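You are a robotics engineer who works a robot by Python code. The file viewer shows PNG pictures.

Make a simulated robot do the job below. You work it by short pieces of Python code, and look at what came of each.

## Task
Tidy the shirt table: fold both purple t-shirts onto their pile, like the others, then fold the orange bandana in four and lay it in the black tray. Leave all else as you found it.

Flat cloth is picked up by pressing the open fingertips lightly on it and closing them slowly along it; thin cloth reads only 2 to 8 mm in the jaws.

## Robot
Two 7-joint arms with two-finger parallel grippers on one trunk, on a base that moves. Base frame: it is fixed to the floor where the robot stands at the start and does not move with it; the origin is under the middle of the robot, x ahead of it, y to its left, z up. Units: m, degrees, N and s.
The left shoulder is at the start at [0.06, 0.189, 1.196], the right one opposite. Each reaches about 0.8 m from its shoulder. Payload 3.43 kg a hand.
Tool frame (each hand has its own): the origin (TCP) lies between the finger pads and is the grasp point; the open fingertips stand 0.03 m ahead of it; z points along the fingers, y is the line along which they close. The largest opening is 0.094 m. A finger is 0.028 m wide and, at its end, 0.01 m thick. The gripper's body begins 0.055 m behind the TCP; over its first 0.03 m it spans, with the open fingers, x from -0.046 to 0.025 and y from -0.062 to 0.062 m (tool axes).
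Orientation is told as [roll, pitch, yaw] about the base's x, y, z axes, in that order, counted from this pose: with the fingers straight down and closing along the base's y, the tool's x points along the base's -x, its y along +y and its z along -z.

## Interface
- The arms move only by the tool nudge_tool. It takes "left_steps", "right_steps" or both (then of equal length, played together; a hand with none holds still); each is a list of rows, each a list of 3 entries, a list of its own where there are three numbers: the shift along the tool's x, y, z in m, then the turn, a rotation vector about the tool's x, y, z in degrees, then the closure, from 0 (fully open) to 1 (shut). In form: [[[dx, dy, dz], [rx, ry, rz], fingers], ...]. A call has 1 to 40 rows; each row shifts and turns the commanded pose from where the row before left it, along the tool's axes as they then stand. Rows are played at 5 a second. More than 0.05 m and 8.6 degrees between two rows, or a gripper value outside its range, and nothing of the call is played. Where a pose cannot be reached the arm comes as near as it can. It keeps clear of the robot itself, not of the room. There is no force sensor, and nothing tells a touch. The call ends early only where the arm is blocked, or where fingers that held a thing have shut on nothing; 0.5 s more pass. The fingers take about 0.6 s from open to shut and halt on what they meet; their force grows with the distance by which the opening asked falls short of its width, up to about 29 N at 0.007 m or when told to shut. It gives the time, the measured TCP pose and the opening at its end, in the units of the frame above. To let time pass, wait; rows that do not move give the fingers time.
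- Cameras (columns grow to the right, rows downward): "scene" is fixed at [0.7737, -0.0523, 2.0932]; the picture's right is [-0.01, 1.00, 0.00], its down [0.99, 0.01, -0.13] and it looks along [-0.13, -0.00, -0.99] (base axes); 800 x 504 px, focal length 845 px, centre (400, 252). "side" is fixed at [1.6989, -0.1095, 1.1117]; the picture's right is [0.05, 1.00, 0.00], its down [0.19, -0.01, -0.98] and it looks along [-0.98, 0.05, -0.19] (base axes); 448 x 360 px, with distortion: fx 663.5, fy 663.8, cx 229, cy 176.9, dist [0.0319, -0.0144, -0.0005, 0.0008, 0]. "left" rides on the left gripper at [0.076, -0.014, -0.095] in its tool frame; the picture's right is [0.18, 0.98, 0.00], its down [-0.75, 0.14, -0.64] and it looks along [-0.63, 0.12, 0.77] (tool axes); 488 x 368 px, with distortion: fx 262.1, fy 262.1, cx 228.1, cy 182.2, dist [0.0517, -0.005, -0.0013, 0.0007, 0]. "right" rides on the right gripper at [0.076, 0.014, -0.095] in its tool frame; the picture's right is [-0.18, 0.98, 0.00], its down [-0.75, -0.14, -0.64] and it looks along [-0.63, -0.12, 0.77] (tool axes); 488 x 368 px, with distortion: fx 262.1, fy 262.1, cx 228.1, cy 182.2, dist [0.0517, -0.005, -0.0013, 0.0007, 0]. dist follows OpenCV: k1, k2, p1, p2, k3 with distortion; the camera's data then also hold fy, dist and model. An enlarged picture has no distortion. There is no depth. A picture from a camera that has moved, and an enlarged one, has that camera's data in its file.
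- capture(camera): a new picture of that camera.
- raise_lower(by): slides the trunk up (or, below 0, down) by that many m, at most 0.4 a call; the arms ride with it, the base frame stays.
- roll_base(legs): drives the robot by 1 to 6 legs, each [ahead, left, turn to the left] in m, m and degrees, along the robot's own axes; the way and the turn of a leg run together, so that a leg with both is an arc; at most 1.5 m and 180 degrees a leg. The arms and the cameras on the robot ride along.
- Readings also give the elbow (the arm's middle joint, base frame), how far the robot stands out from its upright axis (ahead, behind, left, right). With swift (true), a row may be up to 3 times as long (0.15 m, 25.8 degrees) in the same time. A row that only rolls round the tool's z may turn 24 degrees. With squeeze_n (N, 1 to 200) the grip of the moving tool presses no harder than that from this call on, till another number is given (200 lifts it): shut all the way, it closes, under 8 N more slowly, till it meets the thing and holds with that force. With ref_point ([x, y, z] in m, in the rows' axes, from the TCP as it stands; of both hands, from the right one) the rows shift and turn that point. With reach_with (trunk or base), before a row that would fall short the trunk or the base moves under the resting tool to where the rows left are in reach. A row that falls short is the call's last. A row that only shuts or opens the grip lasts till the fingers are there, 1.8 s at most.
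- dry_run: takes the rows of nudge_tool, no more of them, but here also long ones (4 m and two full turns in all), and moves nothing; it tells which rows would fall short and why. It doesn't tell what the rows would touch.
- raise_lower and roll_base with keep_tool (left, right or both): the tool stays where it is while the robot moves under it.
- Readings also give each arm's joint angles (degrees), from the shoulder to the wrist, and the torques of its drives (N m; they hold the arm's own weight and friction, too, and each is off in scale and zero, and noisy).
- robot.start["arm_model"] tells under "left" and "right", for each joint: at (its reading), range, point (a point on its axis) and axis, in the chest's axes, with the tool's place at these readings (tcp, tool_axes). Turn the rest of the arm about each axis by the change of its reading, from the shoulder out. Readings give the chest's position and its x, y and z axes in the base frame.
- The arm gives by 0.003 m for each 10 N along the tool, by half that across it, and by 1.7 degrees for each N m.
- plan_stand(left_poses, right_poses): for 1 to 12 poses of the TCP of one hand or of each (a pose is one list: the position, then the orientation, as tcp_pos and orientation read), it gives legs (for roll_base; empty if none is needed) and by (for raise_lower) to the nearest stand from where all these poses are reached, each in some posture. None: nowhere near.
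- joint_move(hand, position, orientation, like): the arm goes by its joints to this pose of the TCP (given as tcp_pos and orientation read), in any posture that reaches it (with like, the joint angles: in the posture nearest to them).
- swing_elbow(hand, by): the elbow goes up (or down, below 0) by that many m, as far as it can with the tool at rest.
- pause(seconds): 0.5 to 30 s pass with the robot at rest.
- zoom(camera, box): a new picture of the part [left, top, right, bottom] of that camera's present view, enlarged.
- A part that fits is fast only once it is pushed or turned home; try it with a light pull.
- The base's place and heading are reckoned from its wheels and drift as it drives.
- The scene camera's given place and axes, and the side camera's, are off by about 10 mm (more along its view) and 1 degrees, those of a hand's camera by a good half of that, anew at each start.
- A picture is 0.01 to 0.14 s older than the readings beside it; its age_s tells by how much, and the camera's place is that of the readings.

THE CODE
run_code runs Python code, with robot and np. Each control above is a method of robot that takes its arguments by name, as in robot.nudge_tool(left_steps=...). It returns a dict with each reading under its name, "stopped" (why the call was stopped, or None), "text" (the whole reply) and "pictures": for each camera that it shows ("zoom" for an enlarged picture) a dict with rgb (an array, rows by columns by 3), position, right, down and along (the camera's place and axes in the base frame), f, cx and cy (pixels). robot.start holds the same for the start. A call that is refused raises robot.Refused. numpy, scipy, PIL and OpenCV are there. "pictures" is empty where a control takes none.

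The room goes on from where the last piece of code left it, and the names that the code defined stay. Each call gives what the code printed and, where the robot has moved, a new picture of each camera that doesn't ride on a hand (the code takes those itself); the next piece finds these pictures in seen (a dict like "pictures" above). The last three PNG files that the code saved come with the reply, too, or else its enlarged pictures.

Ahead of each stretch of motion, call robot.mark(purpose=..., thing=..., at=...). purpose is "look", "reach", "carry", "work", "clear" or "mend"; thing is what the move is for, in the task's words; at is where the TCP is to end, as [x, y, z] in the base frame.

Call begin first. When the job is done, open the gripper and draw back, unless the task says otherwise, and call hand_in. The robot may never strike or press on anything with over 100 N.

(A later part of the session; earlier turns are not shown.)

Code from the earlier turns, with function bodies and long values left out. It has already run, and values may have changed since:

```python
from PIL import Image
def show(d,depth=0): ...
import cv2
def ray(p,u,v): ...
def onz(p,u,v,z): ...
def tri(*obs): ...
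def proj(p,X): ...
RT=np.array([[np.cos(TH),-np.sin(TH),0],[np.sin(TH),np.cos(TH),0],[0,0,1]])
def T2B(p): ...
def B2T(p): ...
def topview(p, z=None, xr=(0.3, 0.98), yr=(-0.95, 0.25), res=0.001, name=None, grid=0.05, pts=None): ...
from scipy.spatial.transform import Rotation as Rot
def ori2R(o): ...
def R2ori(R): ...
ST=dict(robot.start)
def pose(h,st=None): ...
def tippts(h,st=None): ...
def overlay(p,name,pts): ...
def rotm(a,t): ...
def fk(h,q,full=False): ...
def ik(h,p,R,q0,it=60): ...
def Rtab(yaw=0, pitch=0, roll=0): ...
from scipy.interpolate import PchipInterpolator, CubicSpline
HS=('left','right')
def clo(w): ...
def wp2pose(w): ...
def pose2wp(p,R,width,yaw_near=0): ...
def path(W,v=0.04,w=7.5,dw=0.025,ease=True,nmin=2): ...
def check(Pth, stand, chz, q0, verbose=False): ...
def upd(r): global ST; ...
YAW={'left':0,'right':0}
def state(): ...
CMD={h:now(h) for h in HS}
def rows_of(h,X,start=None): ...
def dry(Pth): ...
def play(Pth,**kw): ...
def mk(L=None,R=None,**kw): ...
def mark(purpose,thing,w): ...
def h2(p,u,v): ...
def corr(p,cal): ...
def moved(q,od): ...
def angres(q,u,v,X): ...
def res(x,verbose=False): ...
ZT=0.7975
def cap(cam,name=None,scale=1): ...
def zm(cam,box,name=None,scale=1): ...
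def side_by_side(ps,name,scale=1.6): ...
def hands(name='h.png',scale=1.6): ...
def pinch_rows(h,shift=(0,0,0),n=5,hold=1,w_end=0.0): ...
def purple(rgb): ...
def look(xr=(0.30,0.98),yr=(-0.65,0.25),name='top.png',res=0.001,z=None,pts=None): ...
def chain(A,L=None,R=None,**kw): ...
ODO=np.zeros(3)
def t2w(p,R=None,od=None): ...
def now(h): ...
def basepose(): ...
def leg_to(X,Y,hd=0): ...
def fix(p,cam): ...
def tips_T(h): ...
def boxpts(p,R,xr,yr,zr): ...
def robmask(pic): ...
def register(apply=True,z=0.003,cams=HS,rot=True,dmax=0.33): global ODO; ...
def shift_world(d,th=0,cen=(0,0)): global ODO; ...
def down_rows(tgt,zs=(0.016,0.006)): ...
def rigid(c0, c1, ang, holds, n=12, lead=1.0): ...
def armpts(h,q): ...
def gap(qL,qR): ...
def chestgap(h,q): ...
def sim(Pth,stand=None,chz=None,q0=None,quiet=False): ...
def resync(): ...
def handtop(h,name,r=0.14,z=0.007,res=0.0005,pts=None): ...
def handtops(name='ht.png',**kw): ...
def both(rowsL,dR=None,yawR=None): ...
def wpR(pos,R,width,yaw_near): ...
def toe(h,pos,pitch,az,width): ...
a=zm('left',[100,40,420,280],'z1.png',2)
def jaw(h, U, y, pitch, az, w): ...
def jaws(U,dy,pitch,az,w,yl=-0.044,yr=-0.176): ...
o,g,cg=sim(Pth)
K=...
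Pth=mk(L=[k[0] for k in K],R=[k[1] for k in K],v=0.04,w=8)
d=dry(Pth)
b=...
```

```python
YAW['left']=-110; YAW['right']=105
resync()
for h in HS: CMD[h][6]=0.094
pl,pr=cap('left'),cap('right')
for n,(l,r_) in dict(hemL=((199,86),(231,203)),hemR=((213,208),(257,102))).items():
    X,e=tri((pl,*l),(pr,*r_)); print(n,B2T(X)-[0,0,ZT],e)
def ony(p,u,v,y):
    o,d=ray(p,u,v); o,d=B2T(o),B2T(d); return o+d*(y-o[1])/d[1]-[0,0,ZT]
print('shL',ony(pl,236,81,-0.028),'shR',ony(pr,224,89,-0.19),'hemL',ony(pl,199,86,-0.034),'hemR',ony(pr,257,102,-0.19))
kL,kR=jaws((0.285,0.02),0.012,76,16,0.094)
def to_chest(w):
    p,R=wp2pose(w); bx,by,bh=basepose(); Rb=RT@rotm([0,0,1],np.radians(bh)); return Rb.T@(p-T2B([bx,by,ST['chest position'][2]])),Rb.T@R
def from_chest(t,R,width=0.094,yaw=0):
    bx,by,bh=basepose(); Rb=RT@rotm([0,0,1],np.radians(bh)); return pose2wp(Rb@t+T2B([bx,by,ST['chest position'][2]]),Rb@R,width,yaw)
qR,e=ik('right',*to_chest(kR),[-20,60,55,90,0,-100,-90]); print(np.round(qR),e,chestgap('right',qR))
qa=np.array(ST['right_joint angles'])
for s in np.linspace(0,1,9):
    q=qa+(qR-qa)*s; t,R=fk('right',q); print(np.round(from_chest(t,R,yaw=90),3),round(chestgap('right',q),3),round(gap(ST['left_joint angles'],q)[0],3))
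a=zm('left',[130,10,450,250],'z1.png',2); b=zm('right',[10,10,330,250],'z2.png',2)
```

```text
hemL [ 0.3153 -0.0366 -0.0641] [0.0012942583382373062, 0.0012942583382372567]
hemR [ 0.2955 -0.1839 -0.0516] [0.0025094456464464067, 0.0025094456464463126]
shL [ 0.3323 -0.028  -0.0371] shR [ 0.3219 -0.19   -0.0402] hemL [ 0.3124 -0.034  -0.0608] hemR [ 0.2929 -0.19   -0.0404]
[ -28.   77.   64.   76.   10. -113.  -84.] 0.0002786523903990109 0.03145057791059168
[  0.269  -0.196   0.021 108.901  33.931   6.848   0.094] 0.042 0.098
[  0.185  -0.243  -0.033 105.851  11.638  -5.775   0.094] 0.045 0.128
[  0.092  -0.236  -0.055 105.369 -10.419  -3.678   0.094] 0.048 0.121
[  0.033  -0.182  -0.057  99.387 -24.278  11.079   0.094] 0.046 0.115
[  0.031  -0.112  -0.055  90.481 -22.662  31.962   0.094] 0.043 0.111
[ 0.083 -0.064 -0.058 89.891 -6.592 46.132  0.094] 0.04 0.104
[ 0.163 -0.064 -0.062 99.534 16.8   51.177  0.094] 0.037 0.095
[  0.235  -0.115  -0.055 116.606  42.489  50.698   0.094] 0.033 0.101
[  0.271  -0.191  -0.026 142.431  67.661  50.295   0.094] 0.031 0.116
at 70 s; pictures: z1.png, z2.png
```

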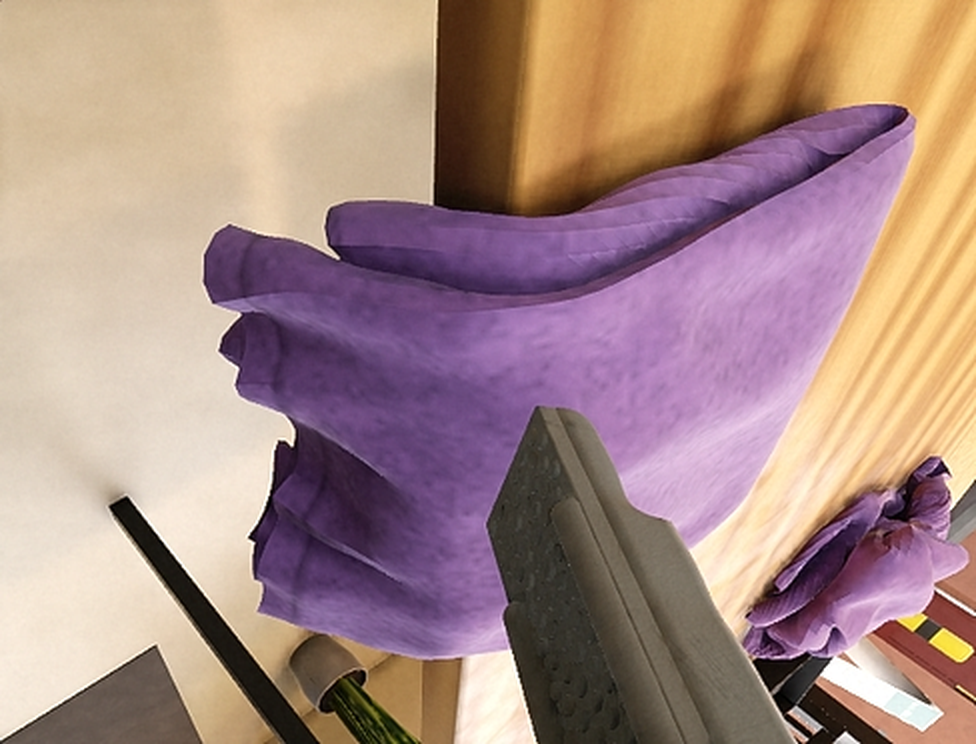

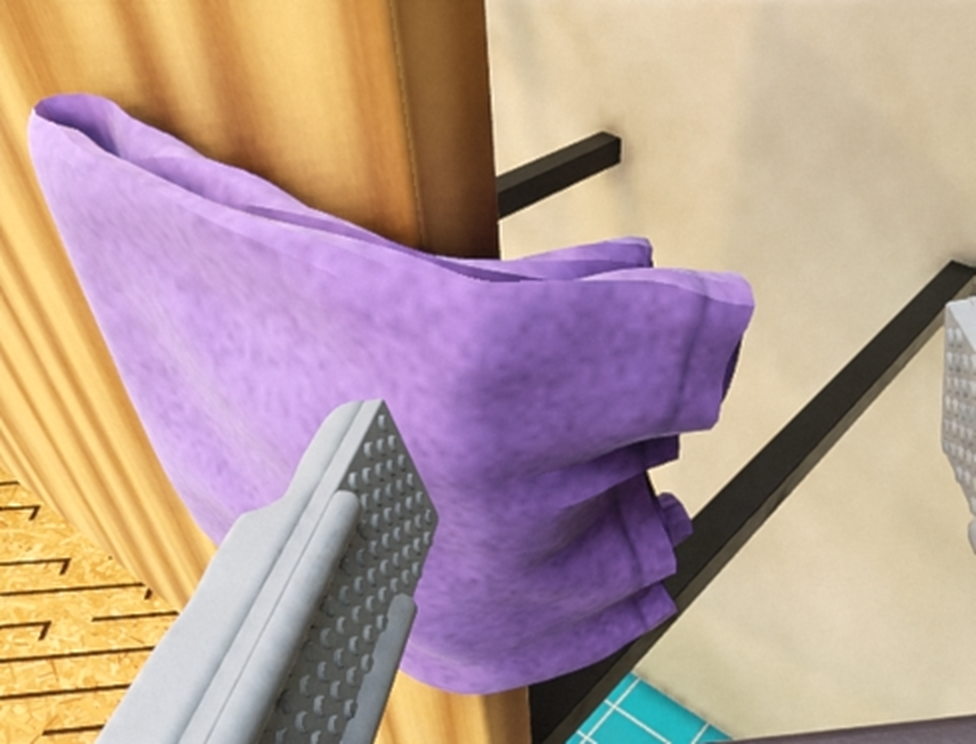

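```python
def told(w):
    p,R=wp2pose(w); Rz=rotm([0,0,1],-ODO[2]); return [float(v) for v in Rz@(p-np.r_[ODO[:2],0])],[float(v) for v in R2ori(Rz@R)]
def mark(purpose,thing,w): robot.mark(purpose=purpose,thing=thing,at=told(w)[0])
tR=toe('right',[0.262,-0.197,0.012],38,14,0.094)
qR,e=ik('right',*to_chest(tR),ST['left_joint angles']); print(np.round(qR),e)
for s in np.linspace(0,1,7):
    q=qa+(qR-qa)*s; t,R=fk('right',q); print(np.round(from_chest(t,R,yaw=90),3),round(chestgap('right',q),3),round(gap(ST['left_joint angles'],q)[0],3))
mark('mend','folded purple t-shirt',tR)
p_,o_=told(tR)
try:
    r=upd(robot.joint_move(hand='right',position=p_,orientation=o_,like=[float(v) for v in qR])); resync(); state()
except robot.Refused as ex: print('refused',ex)
```

```text
[-26.  10.  91.  89.   9. -48. -87.] 8.932534711185939e-05
[  0.269  -0.196   0.021 108.901  33.931   6.848   0.094] 0.042 0.098
[  0.209  -0.254  -0.009 105.16   18.213  -8.197   0.094] 0.041 0.133
[  0.14   -0.254  -0.024 105.724   1.64   -7.435   0.094] 0.039 0.136
[  0.104  -0.211  -0.027 104.518  -6.305   3.658   0.094] 0.038 0.134
[  0.125  -0.162  -0.023 103.441  -0.59   16.25    0.094] 0.037 0.106
[  0.19   -0.15   -0.011 106.013  16.204  20.734   0.094] 0.036 0.092
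[  0.262  -0.197   0.012 107.57   36.675  10.72    0.094] 0.035 0.106
t 73.9 base [-0.082 -0.111 -0.692] chest z 1.1804
left [   0.2775   -0.0221    0.0186 -114.1735   31.6917  -13.5885    0.094 ] q [-16.9, 8.9, 88.1, 90.3, -2.7, -41.5, -90.2] tau [-1.26, -10.97, -9.62, -1.58, -0.05, -0.91, -0.03]
right [  0.2612  -0.1966   0.0119 107.5167  36.4661  10.7276   0.0937] q [-26.1, 7.1, 96.1, 86.0, 9.5, -47.0, -87.4] tau [-1.36, -9.47, -8.42, -0.95, 0.01, -0.5, -0.1]
at 74 s; pictures: scene, side
```

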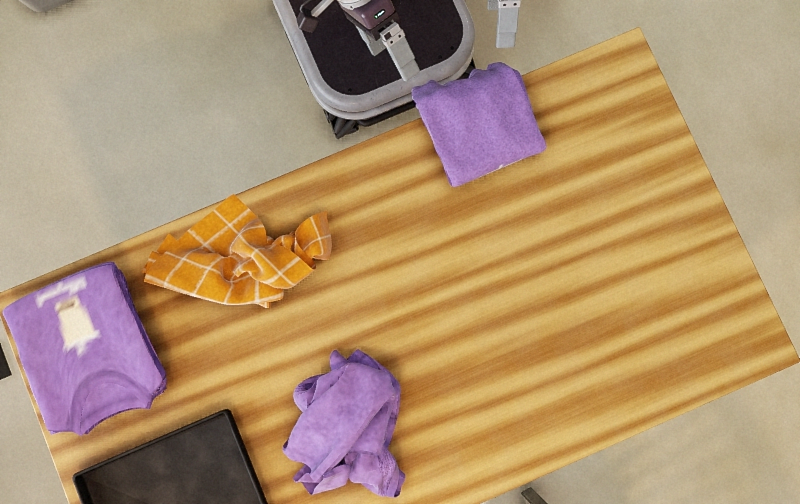

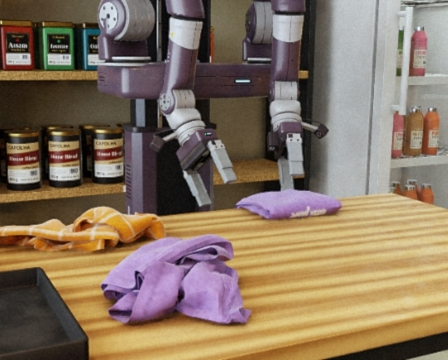

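```python
def path(W,v=0.04,w=7.5,dw=0.025,ease=True,nmin=2):
    def enc(X):
        X=np.array(X,float); Q=Rot.from_matrix([Rtab(*x[3:6]) for x in X]).as_quat()
        for i in range(1,len(Q)):
            if Q[i]@Q[i-1]<0: Q[i]*=-1
        return np.c_[X[:,:3],Q,X[:,6],X[:,3]]
    E={h:enc(x) for h,x in W.items()}
    def cost(A):
        c=0
        for x in A.values():
            R=Rot.from_quat(x[:,3:7]); tcp=x[:,:3]-0.03*R.as_matrix()[:,:,2]
            d=np.maximum(np.linalg.norm(np.diff(tcp,axis=0),axis=1),np.linalg.norm(np.diff(x[:,:3],axis=0),axis=1)); a=np.degrees((R[:-1].inv()*R[1:]).magnitude())
            c=np.maximum(c,np.maximum(np.maximum(d/v,a/w),np.abs(np.diff(x[:,7]))/dw))
        return np.maximum(c,1e-6)
    s=np.r_[0,np.cumsum(cost(E))]; F={h:PchipInterpolator(s,x) for h,x in E.items()}
    ss=np.linspace(0,s[-1],200); c=np.r_[0,np.cumsum(cost({h:F[h](ss) for h in E}))]
    L=c[-1]; N=max(nmin,int(np.ceil(L+(1.0 if ease else 0)))); st=np.ones(N)
    if ease and N>=3: st[0]=0.55; st[-1]=0.45
    u=np.cumsum(st)/st.sum()*L
    return {h:np.array([wpR(x[:3],Rot.from_quat(x[3:7]).as_matrix(),x[7],x[8]) for x in F[h](np.interp(u,c,ss))]) for h in E}
def errs(h):
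    p,R=t2w(*pose(h)); pc,Rc=wp2pose(CMD[h]); return B2T(p+0.03*R[:,2]-pc-0.03*Rc[:,2]),np.degrees(Rot.from_matrix(R@Rc.T).magnitude())
def play(Pth,**kw):
    n=len(next(iter(Pth.values())))
    for a in range(0,n,40):
        r=upd(robot.nudge_tool(**{h+'_steps':rows_of(h,X[a:a+40]) for h,X in Pth.items()},**kw))
        for h,X in Pth.items():
            CMD[h]=np.array(X[a:a+40][-1],float); YAW[h]=CMD[h][3]
        if r.get('stopped'):
            for h in Pth: CMD[h][6]=Pth[h][min(a+1,n-1)][6]
            resync(); state(); return r
    for h in Pth:
        e,an=errs(h); print(h,'cmd',np.round(CMD[h],3),'err mm',np.round(e*1000,1),'deg',round(an,1),'w',ST[h+'_width'],'q',np.round(ST[h+'_joint angles']).astype(int),'tau',ST[h+'_joint torques'][:4])
    return r
def go(Pth,purpose=None,thing=None,mingap=0.0,**kw):
    o,g,cg=sim(Pth); d=dry(Pth)
    if 'every row' in d['text'] and g.min()>mingap:
        if purpose: mark(purpose,thing,Pth['left' if 'left' in Pth else 'right'][-1])
        return play(Pth,**kw)
    print('NOT MOVED'); return None
for pf in (100,95,90):
    Pth=mk(L=[toe('left',[0.265,-0.022,-0.012],70,-19,0.094),toe('left',[0.27,-0.024,-0.036],pf,-19,0.094)],R=[toe('right',[0.26,-0.195,-0.012],70,18,0.094),toe('right',[0.265,-0.195,-0.036],pf,18,0.094)],w=8)
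    print(pf); o,g,cg=sim(Pth); print(np.round(o['left'][1][-1])); d=dry(Pth)
```

```text
100
SIM n 10 ik {'left': 0.0002, 'right': 0.0003} arm gap [0.111 0.117 0.113 0.11  0.112 0.12  0.129 0.133 0.135 0.136] chest gap {'left': -0.028, 'right': -0.032}
[ -19.  102.   84.    7.    1. -113.  -90.]
DRY: left hand would fall short: row 8, 9, 10 (row 8: the arm would meet the robot's body; short by 0.008 m and 6.0 degrees; no clear posture reaches the last pose from here; it does with the base -0.071 m ahead and 0.071 to the left; it does with the tool turned by [-3.0, 30.0, 0.0] degrees about the base axes; with reach_with the robot looks for a place from which the rows are in reach)
right hand would fall short: row 2, 3, 4, 5, 6, 7, 8, 9, 10 (row 2: the arm would meet the robot's body; short by 0.007 m and 6.0 degrees; no clear posture reaches the last pose from here; it does with the base 0.071 m ahead and 0.071 to the left; it does with the tool turned by [-20.0, 22.0, 0.0] degrees about the base axes; with reach_with the robot looks for a place from which the rows are in reach)
95
SIM n 9 ik {'left': 0.0001, 'right': 0.0002} arm gap [0.111 0.118 0.113 0.11  0.113 0.122 0.132 0.133 0.134] chest gap {'left': -0.009, 'right': -0.013}
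[ -19.   95.   85.   18.    1. -113.  -90.]
DRY: left hand would fall short: row 8, 9 (row 8: the arm would meet the robot's body; short by 0.01 m and 7.0 degrees; no clear posture reaches the last pose from here; it does with the base -0.071 m ahead and 0.071 to the left; it does with the tool turned by [-1.0, 15.0, 0.0] degrees about the base axes; with reach_with the robot looks for a place from which the rows are in reach)
right hand would fall short: row 2, 3, 4, 5, 6, 7, 8, 9 (row 2: the arm would meet the robot's body; short by 0.007 m and 7.0 degrees; no clear posture reaches the last pose from here; it does with the base 0.0 m ahead and 0.1 to the left; it does with the tool turned by [-10.0, 11.0, 0.0] degrees about the base axes; with reach_with the robot looks for a place from which the rows are in reach)
90
SIM n 9 ik {'left': 0.0002, 'right': 0.0003} arm gap [0.111 0.117 0.114 0.11  0.111 0.118 0.126 0.134 0.134] chest gap {'left': 0.005, 'right': -0.001}
[ -19.   88.   84.   31.    1. -113.  -90.]
DRY: left hand would fall short: row 8, 9 (row 8: the arm would meet the robot's body; short by 0.003 m and 2.0 degrees; no clear posture reaches the last pose from here; it does with the base -0.071 m ahead and 0.071 to the left; it does with the tool turned by [-1.0, 15.0, 0.0] degrees about the base axes; with reach_with the robot looks for a place from which the rows are in reach)
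right hand would fall short: row 2, 3, 4, 5, 6, 7, 8, 9 (row 2: the arm would meet the robot's body; short by 0.006 m and 6.0 degrees; no clear posture reaches the last pose from here; it does with the base 0.071 m ahead and 0.071 to the left; it does with the tool turned by [-10.0, 11.0, 0.0] degrees about the base axes; with reach_with the robot looks for a place from which the rows are in reach)
at 74 s; pictures: scene, side
```

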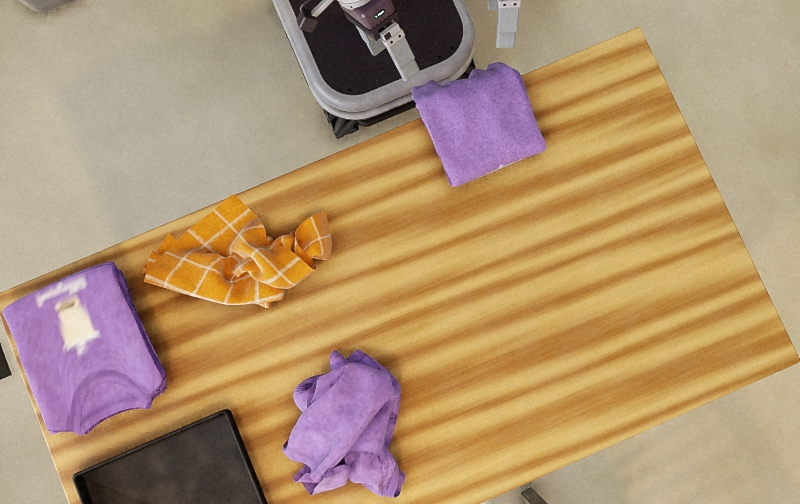

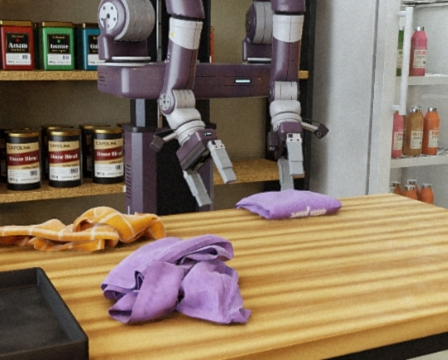

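```python
AL,AR=-19,18
def pair(x,z,pitch,w,dy=0.0,yl=-0.046,yr=-0.174,dxr=-0.003): return toe('left',[x,yl+dy,z],pitch,AL,w),toe('right',[x+dxr,yr-dy,z],pitch,AR,w)
def mkp(K,**kw): return mk(L=[k[0] for k in K],R=[k[1] for k in K],**kw)
def chp(A,K,**kw): return chain(A,L=[k[0] for k in K],R=[k[1] for k in K],**kw)
def addp(A,K): return {'left':np.vstack([A['left']]+[k[0] for k in K]),'right':np.vstack([A['right']]+[k[1] for k in K])}
A=mkp([pair(0.30,0.05,32,0.035,0.012),pair(0.37,0.055,30,0.0,0.002),pair(0.385,0.026,30,0.0)],v=0.035,dw=0.03)
A=addp(A,[pair(0.385,0.014,30,0),pair(0.386,0.014,30,0),pair(0.396,0.014,30,0),pair(0.406,0.014,30,0)])
B=chp(A,[pair(0.40,0.055,32,0.0),pair(0.33,0.05,48,0.04,0.01),pair(0.28,0.018,62,0.094,0.022),pair(0.28,0.0,74,0.094,0.024)],v=0.04,w=8,dw=0.03)
C=chp(B,[pair(0.352,-0.002,76,0.094)])
o,g,cg=sim(C); d=dry(C); print(len(A['left']),len(B['left']))
```

```text
SIM n 22 ik {'left': 0.0003, 'right': 0.0003} arm gap (0.056, 10) chest gap {'left': 0.012, 'right': 0.01}
DRY: every row is in reach
11 19
at 74 s; pictures: scene, side
```

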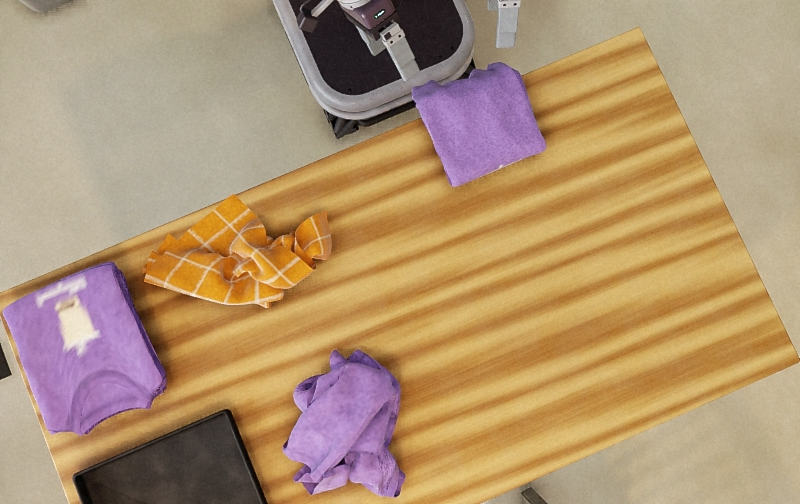

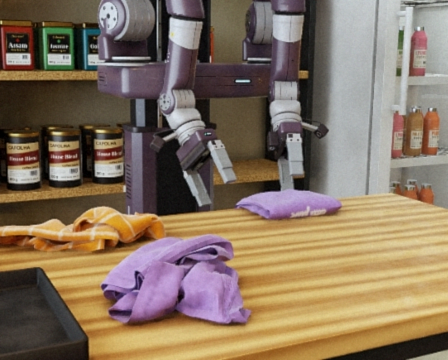

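```python
mark('mend','folded purple t-shirt',A['left'][-1])
r=play({h:A[h][:-3] for h in HS})
e={h:errs(h)[0][2] for h in HS}
if not r['stopped']:
    X={h:A[h][-3:].copy() for h in HS}
    for h in HS: X[h][:,2]+=np.clip(e[h]-0.002,-0.003,0.004)
    r=play(X)
hands('z1.png'); look(xr=(0.1,0.7))
```

```text
left cmd [   0.385   -0.046    0.014 -111.683   28.214  -10.645    0.   ] err mm [-1.2  0.3  0.2] deg 0.2 w 0.0 q [-16  25  72  74  -3 -21 -89] tau [-1.43, -15.86, -10.25, -2.49]
right cmd [  0.382  -0.174   0.014 110.565  28.394  10.116   0.   ] err mm [ 0.2 -0.5  1.3] deg 0.3 w 0.0 q [-18  28  66  78  -1 -22 -90] tau [-0.37, -14.77, -9.62, -1.37]
left cmd [   0.406   -0.046    0.012 -111.683   28.214  -10.645    0.   ] err mm [-0.8  0.8  1.1] deg 0.2 w 0.0 q [-15  28  69  70  -6 -18 -87] tau [-1.18, -17.06, -11.01, -3.37]
right cmd [  0.403  -0.174   0.013 110.565  28.394  10.116   0.   ] err mm [-0.3 -0.4  1.1] deg 0.3 w 0.0 q [-16  31  64  74  -4 -20 -88] tau [-0.9, -15.53, -10.23, -1.85]
at 78 s; pictures: scene, side, z1.png, top.png
```

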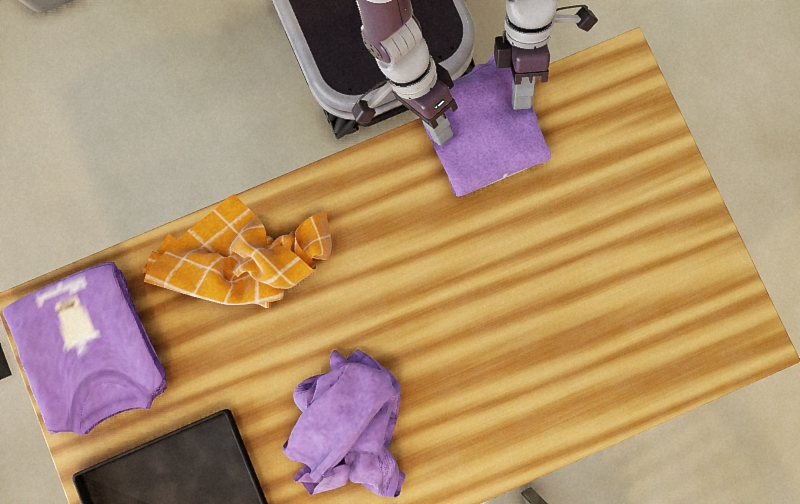

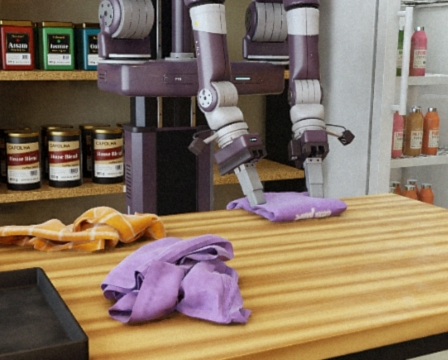

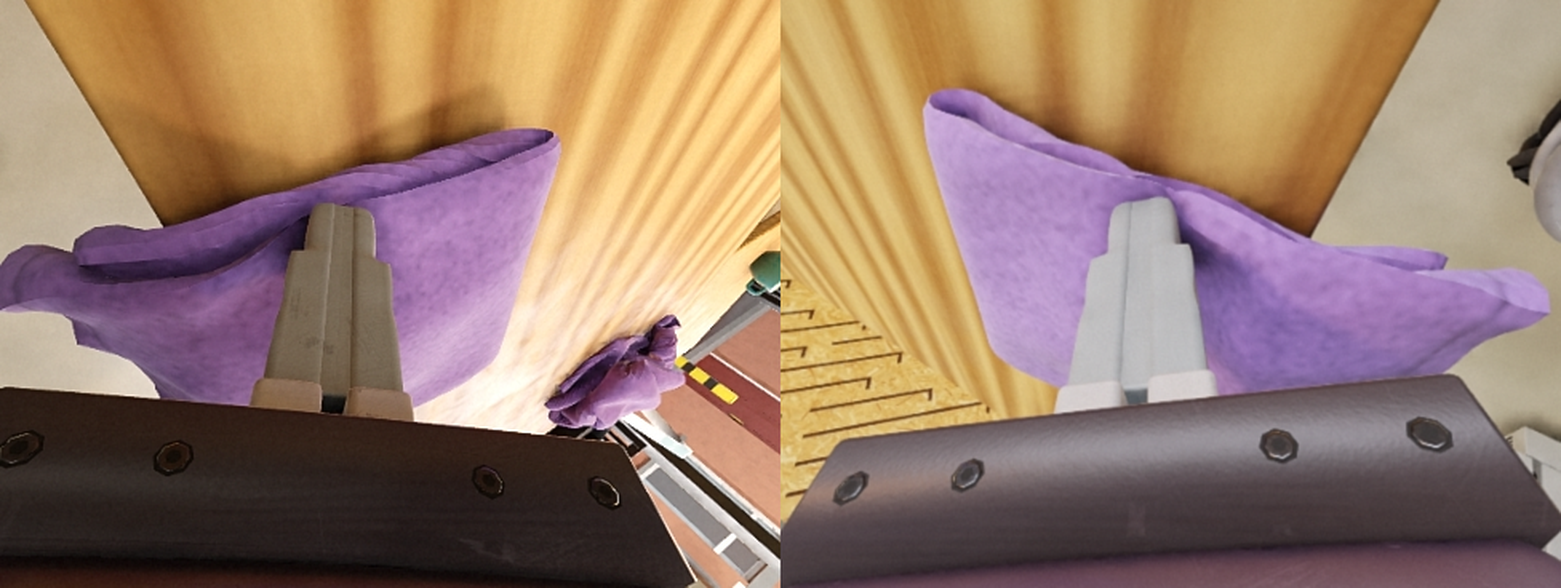

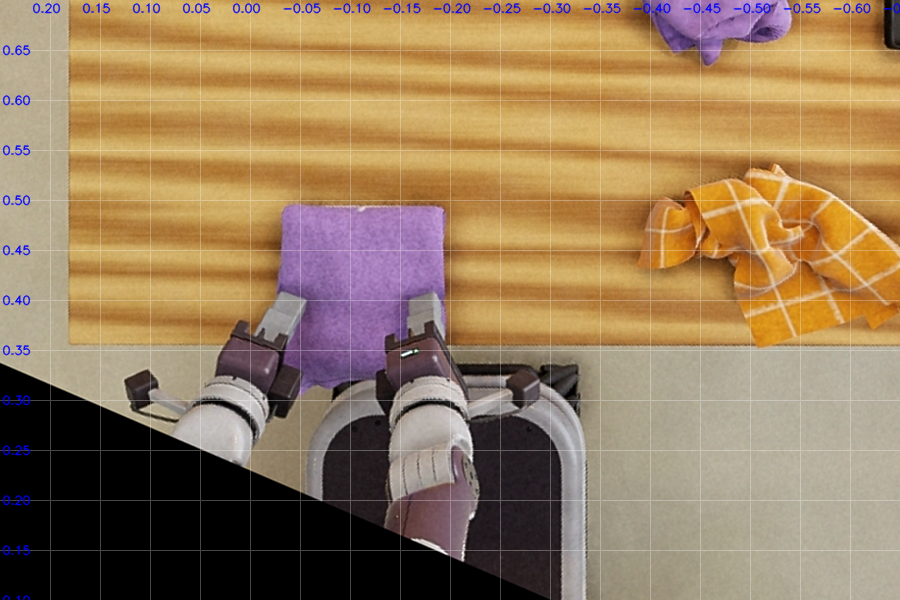

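```python
B=mkp([pair(0.395,0.055,31,0.0),pair(0.315,0.062,42,0.04,0.012),pair(0.268,0.035,54,0.088,0.026),pair(0.275,-0.003,73,0.094,0.026)],v=0.04,w=8,dw=0.03)
r=go(B,'reach','folded purple t-shirt')
if r: hands('z1.png'); a=zm('left',[130,10,450,250],'z2.png',2); b=zm('right',[10,10,330,250],'z3.png',2)
```

```text
SIM n 9 ik {'left': 0.0001, 'right': 0.0002} arm gap [0.056 0.06  0.075 0.093 0.115 0.131 0.128 0.136 0.142] chest gap {'left': 0.006, 'right': 0.003}
DRY: left hand would fall short: row 6, 7, 8, 9 (row 6: the arm would meet the robot's body; short by 0.029 m and 7.0 degrees; another posture of the arm reaches the last pose; with reach_with the robot looks for a place from which the rows are in reach)
right hand would fall short: row 6, 7, 8, 9 (row 6: the arm would meet the robot's body; short by 0.029 m and 7.0 degrees; another posture of the arm reaches the last pose; with reach_with the robot looks for a place from which the rows are in reach)
NOT MOVED
at 78 s; pictures: scene, side
```

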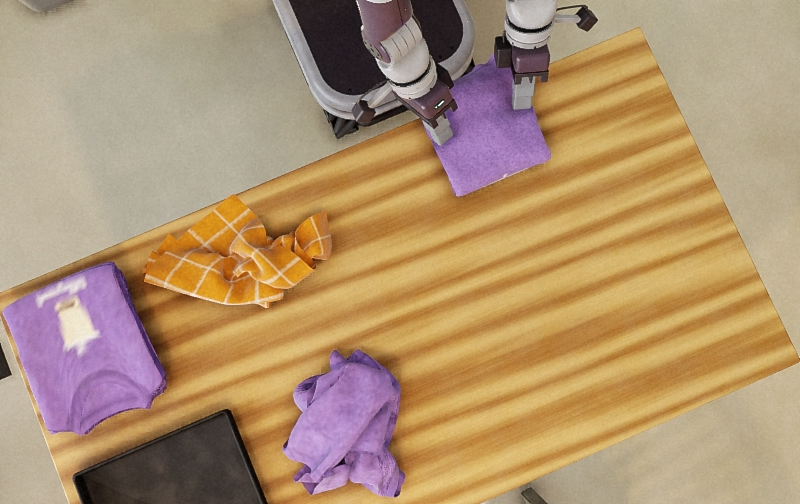

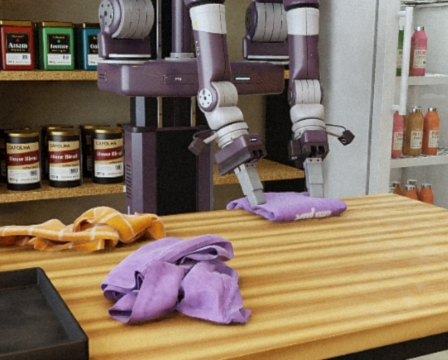

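```python
B=mkp([pair(0.39,0.055,31,0.02),pair(0.33,0.068,35,0.07,0.01),pair(0.294,0.04,43,0.094,0.02),pair(0.288,0.012,57,0.094,0.022),pair(0.29,-0.004,72,0.094,0.021)],v=0.04,w=8,dw=0.03)
r=go(B,'reach','folded purple t-shirt')
if r: hands('z1.png'); a=zm('left',[130,10,450,250],'z2.png',2); b=zm('right',[10,10,330,250],'z3.png',2)
```

```text
SIM n 9 ik {'left': 0.0002, 'right': 0.0002} arm gap [0.056 0.059 0.074 0.095 0.113 0.122 0.128 0.131 0.132] chest gap {'left': 0.019, 'right': 0.017}
DRY: every row is in reach
left cmd [   0.29    -0.025   -0.004 -138.094   64.059  -45.057    0.094] err mm [-0.4  0.8  1.1] deg 0.2 w 0.0939 q [ -17   60   86   62   -1 -100  -91] tau [-0.81, -11.95, -3.66, -0.04]
right cmd [  0.287  -0.195  -0.004 136.437  64.757  43.563   0.094] err mm [-0.5 -0.   0.1] deg 0.2 w 0.0939 q [-22  55  96  52   3 -96 -89] tau [-0.34, -10.82, -2.62, -0.26]
at 80 s; pictures: scene, side, z1.png, z2.png, z3.png
```

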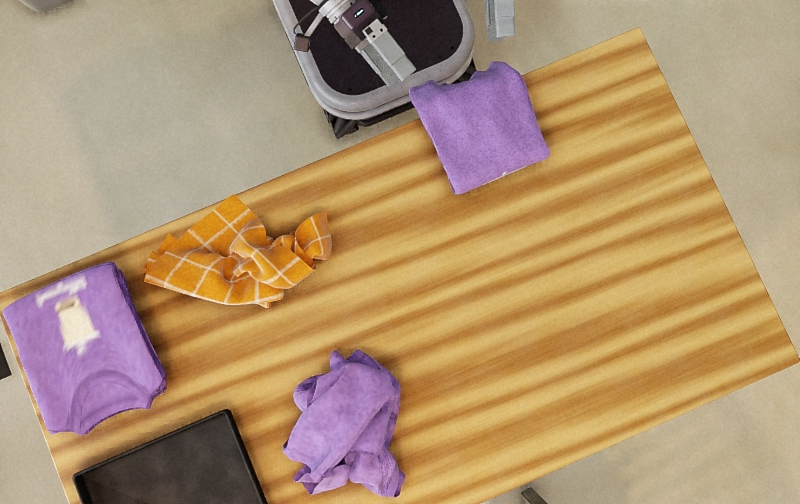

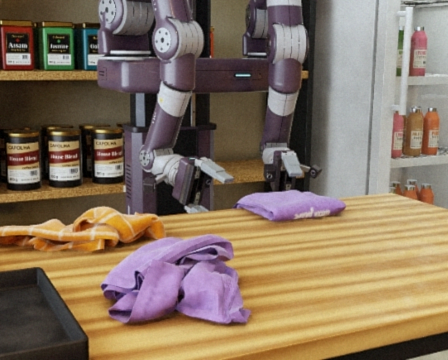

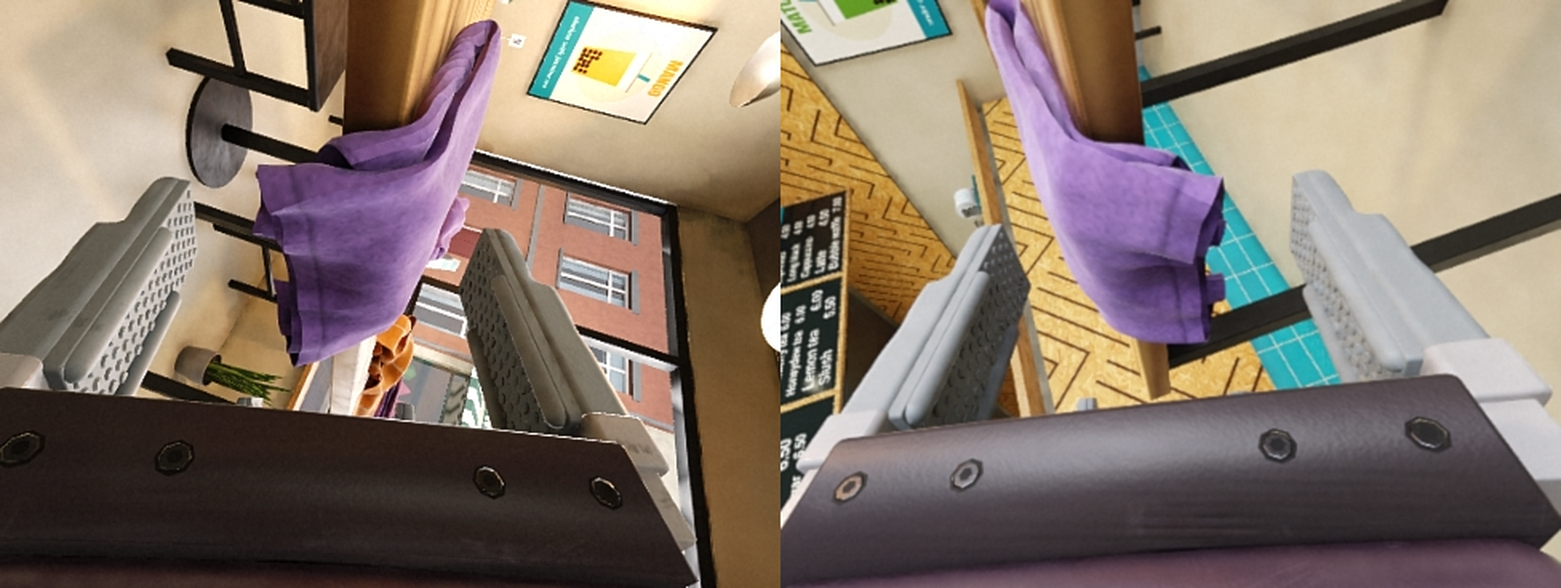

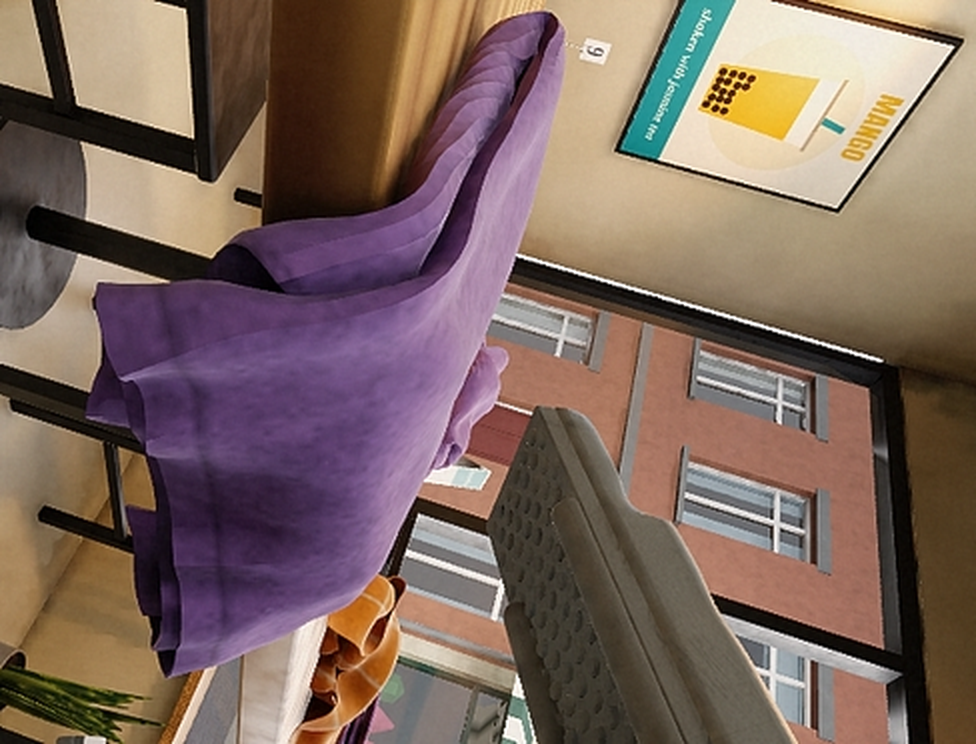

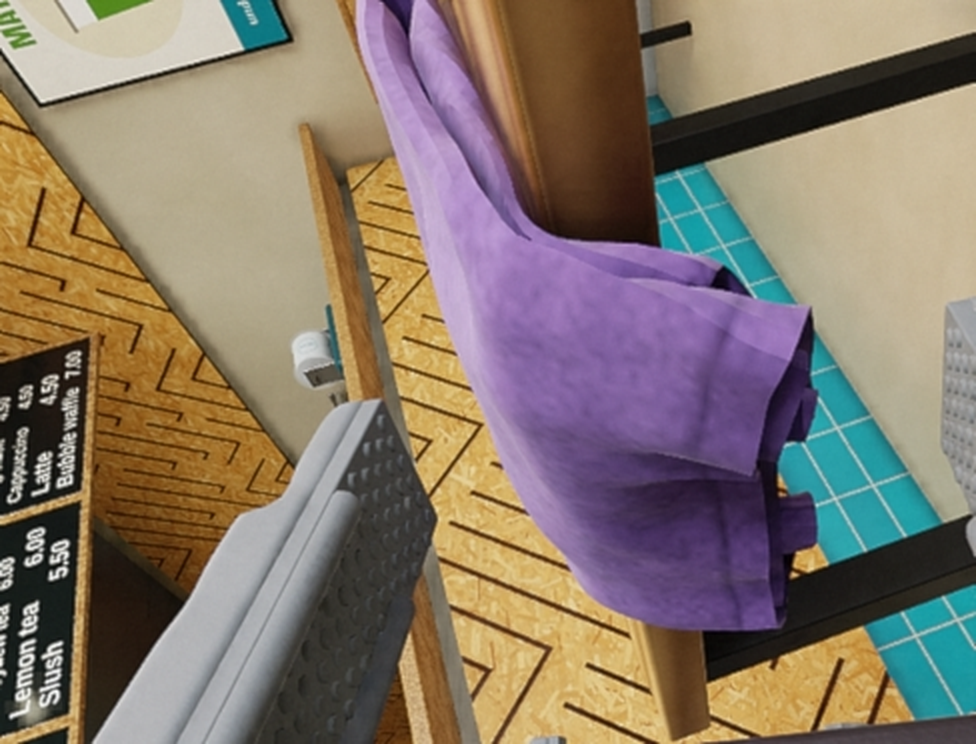

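```python
for n,uv,y in (('hem',(97,285),-0.034),('flap',(87,416),-0.06),('sh',(235,232),-0.028),('sh2',(208,277),-0.04),('top',(425,280),-0.034),('under',(390,205),-0.028),('sil',(500,290),-0.08),('sil2',(440,450),-0.09)):
    print('L',n,ony(a,uv[0]/2,uv[1]/2,y))
for n,uv,y in (('hem',(811,307),-0.19),('hem2',(756,472),-0.17),('flap',(817,400),-0.16),('sh',(724,265),-0.19),('top',(530,238),-0.192),('sil',(450,330),-0.15),('sil2',(510,490),-0.14)):
    print('R',n,ony(b,uv[0]/2,uv[1]/2,y))
print(B2T(tri((a,97/2,285/2),(b,783/2,627/2))[0])-[0,0,ZT],B2T(tri((a,168/2,677/2),(b,811/2,307/2))[0])-[0,0,ZT])
print('edge',[B2T(onz(a,u/2,v/2,ZT-0.03))[0] for u,v in((268,10),(263,215))])
def onx(p,u,v,x):
    o,d=ray(p,u,v); o,d=B2T(o),B2T(d); return o+d*(x-o[0])/d[0]-[0,0,ZT]
print('edge at .356',[onx(a,u/2,v/2,0.356) for u,v in((268,10),(263,215),(408,10),(380,190))],[onx(b,u/2,v/2,0.356) for u,v in((638,10),(658,235),(497,10),(545,220))])
print([np.round(t-[0,0,ZT],3) for t in tips_T('left')])
```

```text
L hem [ 0.3196 -0.034  -0.0509]
L flap [ 0.3047 -0.06   -0.0495]
L sh [ 0.341  -0.028  -0.0282]
L sh2 [ 0.3381 -0.04   -0.0335]
L top [ 0.3513 -0.034   0.0134]
L under [ 0.3648 -0.028   0.    ]
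L sil [ 0.412  -0.08    0.0307]
L sil2 [ 0.3529 -0.09    0.0294]
R hem [ 0.3078 -0.19   -0.0402]
R hem2 [ 0.2885 -0.17   -0.0201]
R flap [ 0.3087 -0.16   -0.0443]
R sh [ 0.3271 -0.19   -0.0295]
R top [ 0.3518 -0.192   0.006 ]
R sil [ 0.3813 -0.15    0.031 ]
R sil2 [ 0.3288 -0.14    0.0295]
[ 0.3152 -0.0284 -0.0459] [ 0.3004 -0.1976 -0.0362]
edge [np.float64(0.361263137242893), np.float64(0.3635875529044013)]
edge at .356 [array([ 0.356 ,  0.0109, -0.0281]), array([ 0.356 , -0.0337, -0.0273]), array([ 0.356 ,  0.0171, -0.002 ]), array([ 0.356 , -0.0187, -0.0012])] [array([ 0.356 , -0.2294, -0.025 ]), array([ 0.356 , -0.1795, -0.0242]), array([ 0.356 , -0.2356,  0.001 ]), array([ 0.356 , -0.1922,  0.0014])]
[array([ 0.272, -0.032, -0.048]), array([ 0.269, -0.031, -0.057]), array([ 0.28 , -0.007, -0.048]), array([ 0.277, -0.006, -0.057]), array([ 0.299, -0.041,  0.042]), array([ 0.302, -0.042,  0.051]), array([ 0.308, -0.017,  0.042]), array([ 0.311, -0.018,  0.051])]
at 80 s; pictures: none, as the robot has not moved
```

```python
def low(h,x,y,z,pitch,w,az=None):
    # pose from the lower fingertip's inner edge
    az=(AL if h=='left' else AR) if az is None else az; A_=np.radians(az); p=np.radians(pitch)
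    n=np.array([np.cos(p)*np.cos(A_),np.cos(p)*np.sin(A_),np.sin(p)])
    return toe(h,np.array([x,y,z])+n*w/2,pitch,az,w)
def lows(x,z,pitch,w,dy=0,yl=-0.052,yr=-0.172): return low('left',x,yl+dy,z,pitch,w),low('right',x,yr-dy,z+(0.003 if z<-0.03 else 0),pitch,w)
Pth=mkp([lows(0.295,-0.06,79,0.094,0.021),lows(0.36,-0.060,82,0.094,-0.003)],v=0.03)
Pth=addp(Pth,[lows(0.357,-0.052,82,0.094,-0.003),lows(0.348,-0.042,82,0.094),lows(0.344,-0.029,82,0.094),lows(0.344,-0.015,82,0.094),lows(0.346,-0.003,82,0.085)])
r=go(Pth,'reach','folded purple t-shirt')
if r: hands('z1.png'); look(xr=(0.1,0.7)); b=zm('side',[160,110,400,260],'z3.png',2)
```

```text
SIM n 10 ik {'left': 0.0002, 'right': 0.0003} arm gap [0.128 0.115 0.098 0.082 0.075 0.075 0.081 0.081 0.081 0.081] chest gap {'left': 0.031, 'right': 0.019}
DRY: every row is in reach
left cmd [   0.352   -0.054    0.039 -157.992   69.442  -66.651    0.085] err mm [-0.9  0.2 -0.3] deg 0.2 w 0.0848 q [ -20   58   83   58    2 -100  -89] tau [-1.29, -13.77, -5.37, -1.26]
right cmd [  0.352  -0.17    0.039 156.813  70.356  65.544   0.085] err mm [-0.4 -0.7 -0.1] deg 0.4 w 0.0848 q [ -22   58   84   56    3 -100  -89] tau [-0.95, -12.93, -4.48, -0.89]
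at 83 s; pictures: scene, side, z1.png, top.png, z3.png
```

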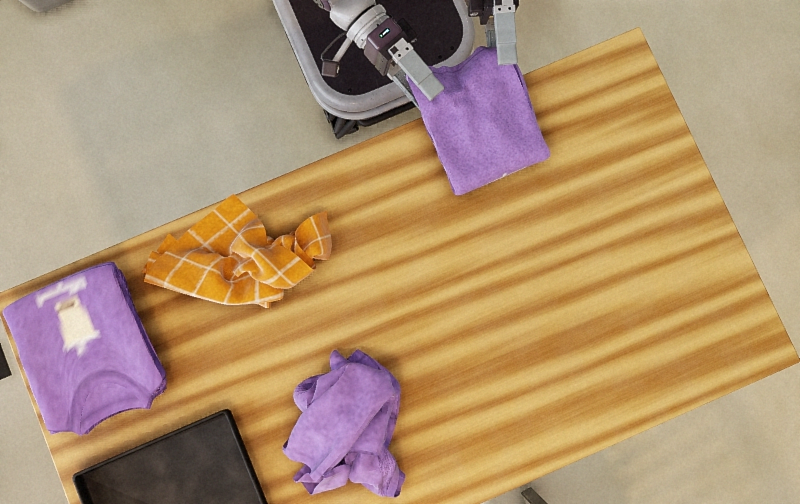

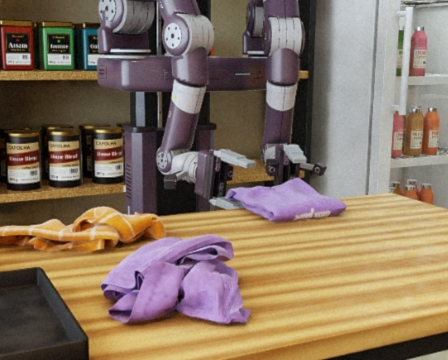

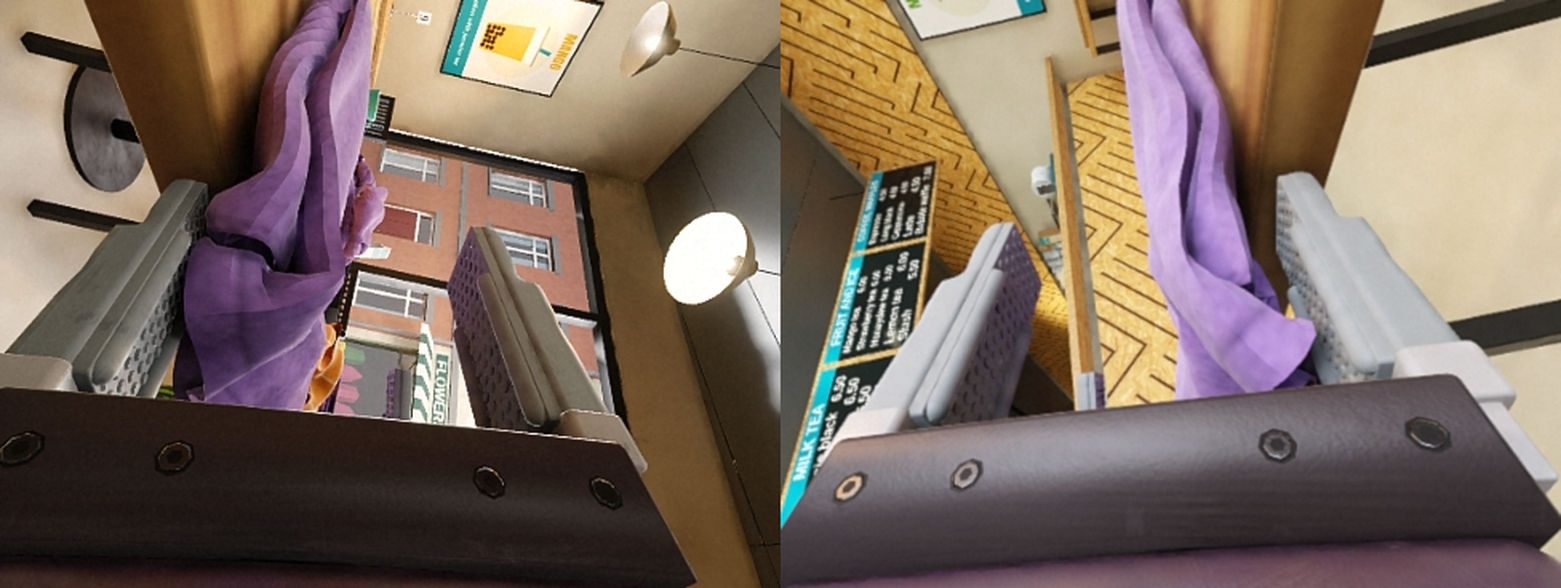

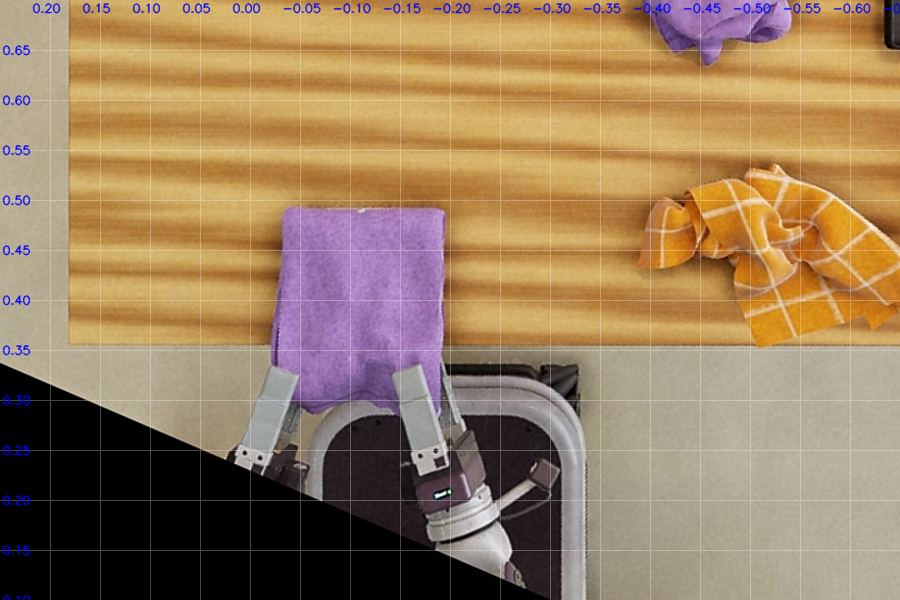

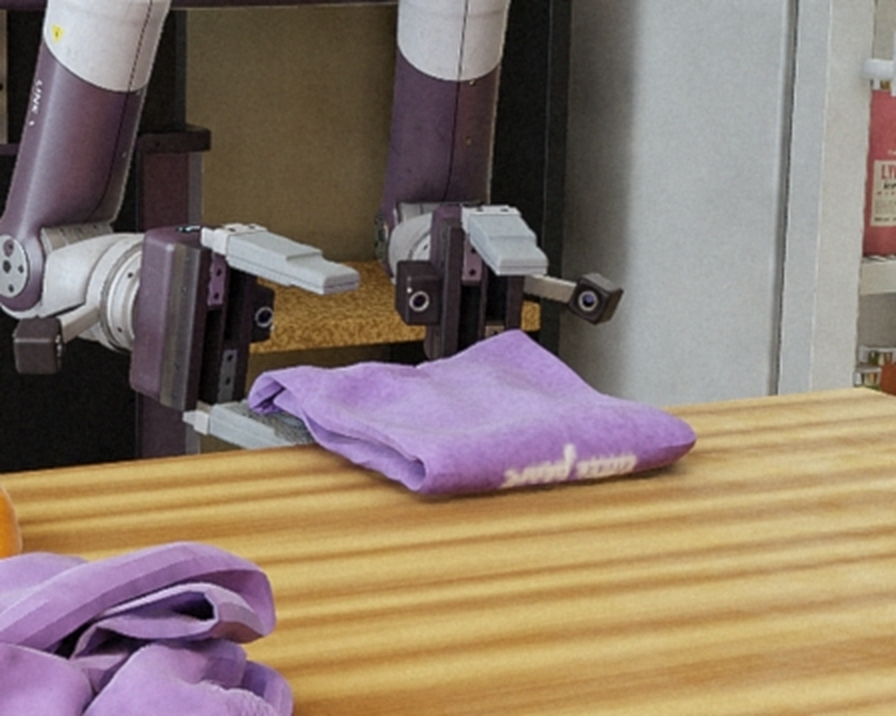

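```python
a=zm('left',[70,60,330,270],'z1.png',2); b=zm('right',[150,60,410,270],'z2.png',2)
pl=cap('left')
for n,uv in (('apex',(340,282)),('hem end',(188,248)),('hem end2',(178,385)),('sh',(210,205)),('sh2',(270,262)),('edge',(255,170))):
    print(n,ony(pl,uv[0]/1.6,uv[1]/1.6,-0.03))
# side-on rectification on the vertical plane through each side edge
def sideview(p,y,name,xr=(0.26,0.46),zr=(-0.05,0.09),res=0.0003):
    xs=np.arange(xr[0],xr[1],res); zs=np.arange(zr[1],zr[0],-res); Z,X=np.meshgrid(zs,xs,indexing='ij')
    P=np.stack([X.ravel(),np.full(X.size,y),Z.ravel()+ZT],1)@RT.T; uv=proj(p,P).astype(np.float32)
    im=cv2.remap(p['rgb'],uv[:,0].reshape(X.shape),uv[:,1].reshape(X.shape),cv2.INTER_CUBIC)
    for g in np.arange(np.ceil(xr[0]/0.02)*0.02,xr[1],0.02): c=int((g-xr[0])/res); cv2.line(im,(c,0),(c,12),(255,0,0),1); cv2.putText(im,'%.2f'%g,(c-15,25),0,0.4,(0,0,255),1)
    for g in np.arange(np.ceil(zr[0]/0.02)*0.02,zr[1],0.02): c=int((zr[1]-g)/res); cv2.line(im,(0,c),(12,c),(255,0,0),1); cv2.putText(im,'%.2f'%g,(14,c+4),0,0.4,(0,0,255),1)
    if name: Image.fromarray(im).save(name)
    return im
Image.fromarray(np.hstack([sideview(pl,-0.032,None),sideview(cap('right'),-0.19,None)])).save('z3.png')
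```

```text
apex [ 0.3192 -0.03    0.0435]
hem end [ 0.3191 -0.03    0.004 ]
hem end2 [ 0.285  -0.03    0.0156]
sh [ 0.3342 -0.03    0.004 ]
sh2 [ 0.3205 -0.03    0.0247]
edge [ 0.3507 -0.03    0.0113]
at 83 s; pictures: z1.png, z2.png, z3.png
```

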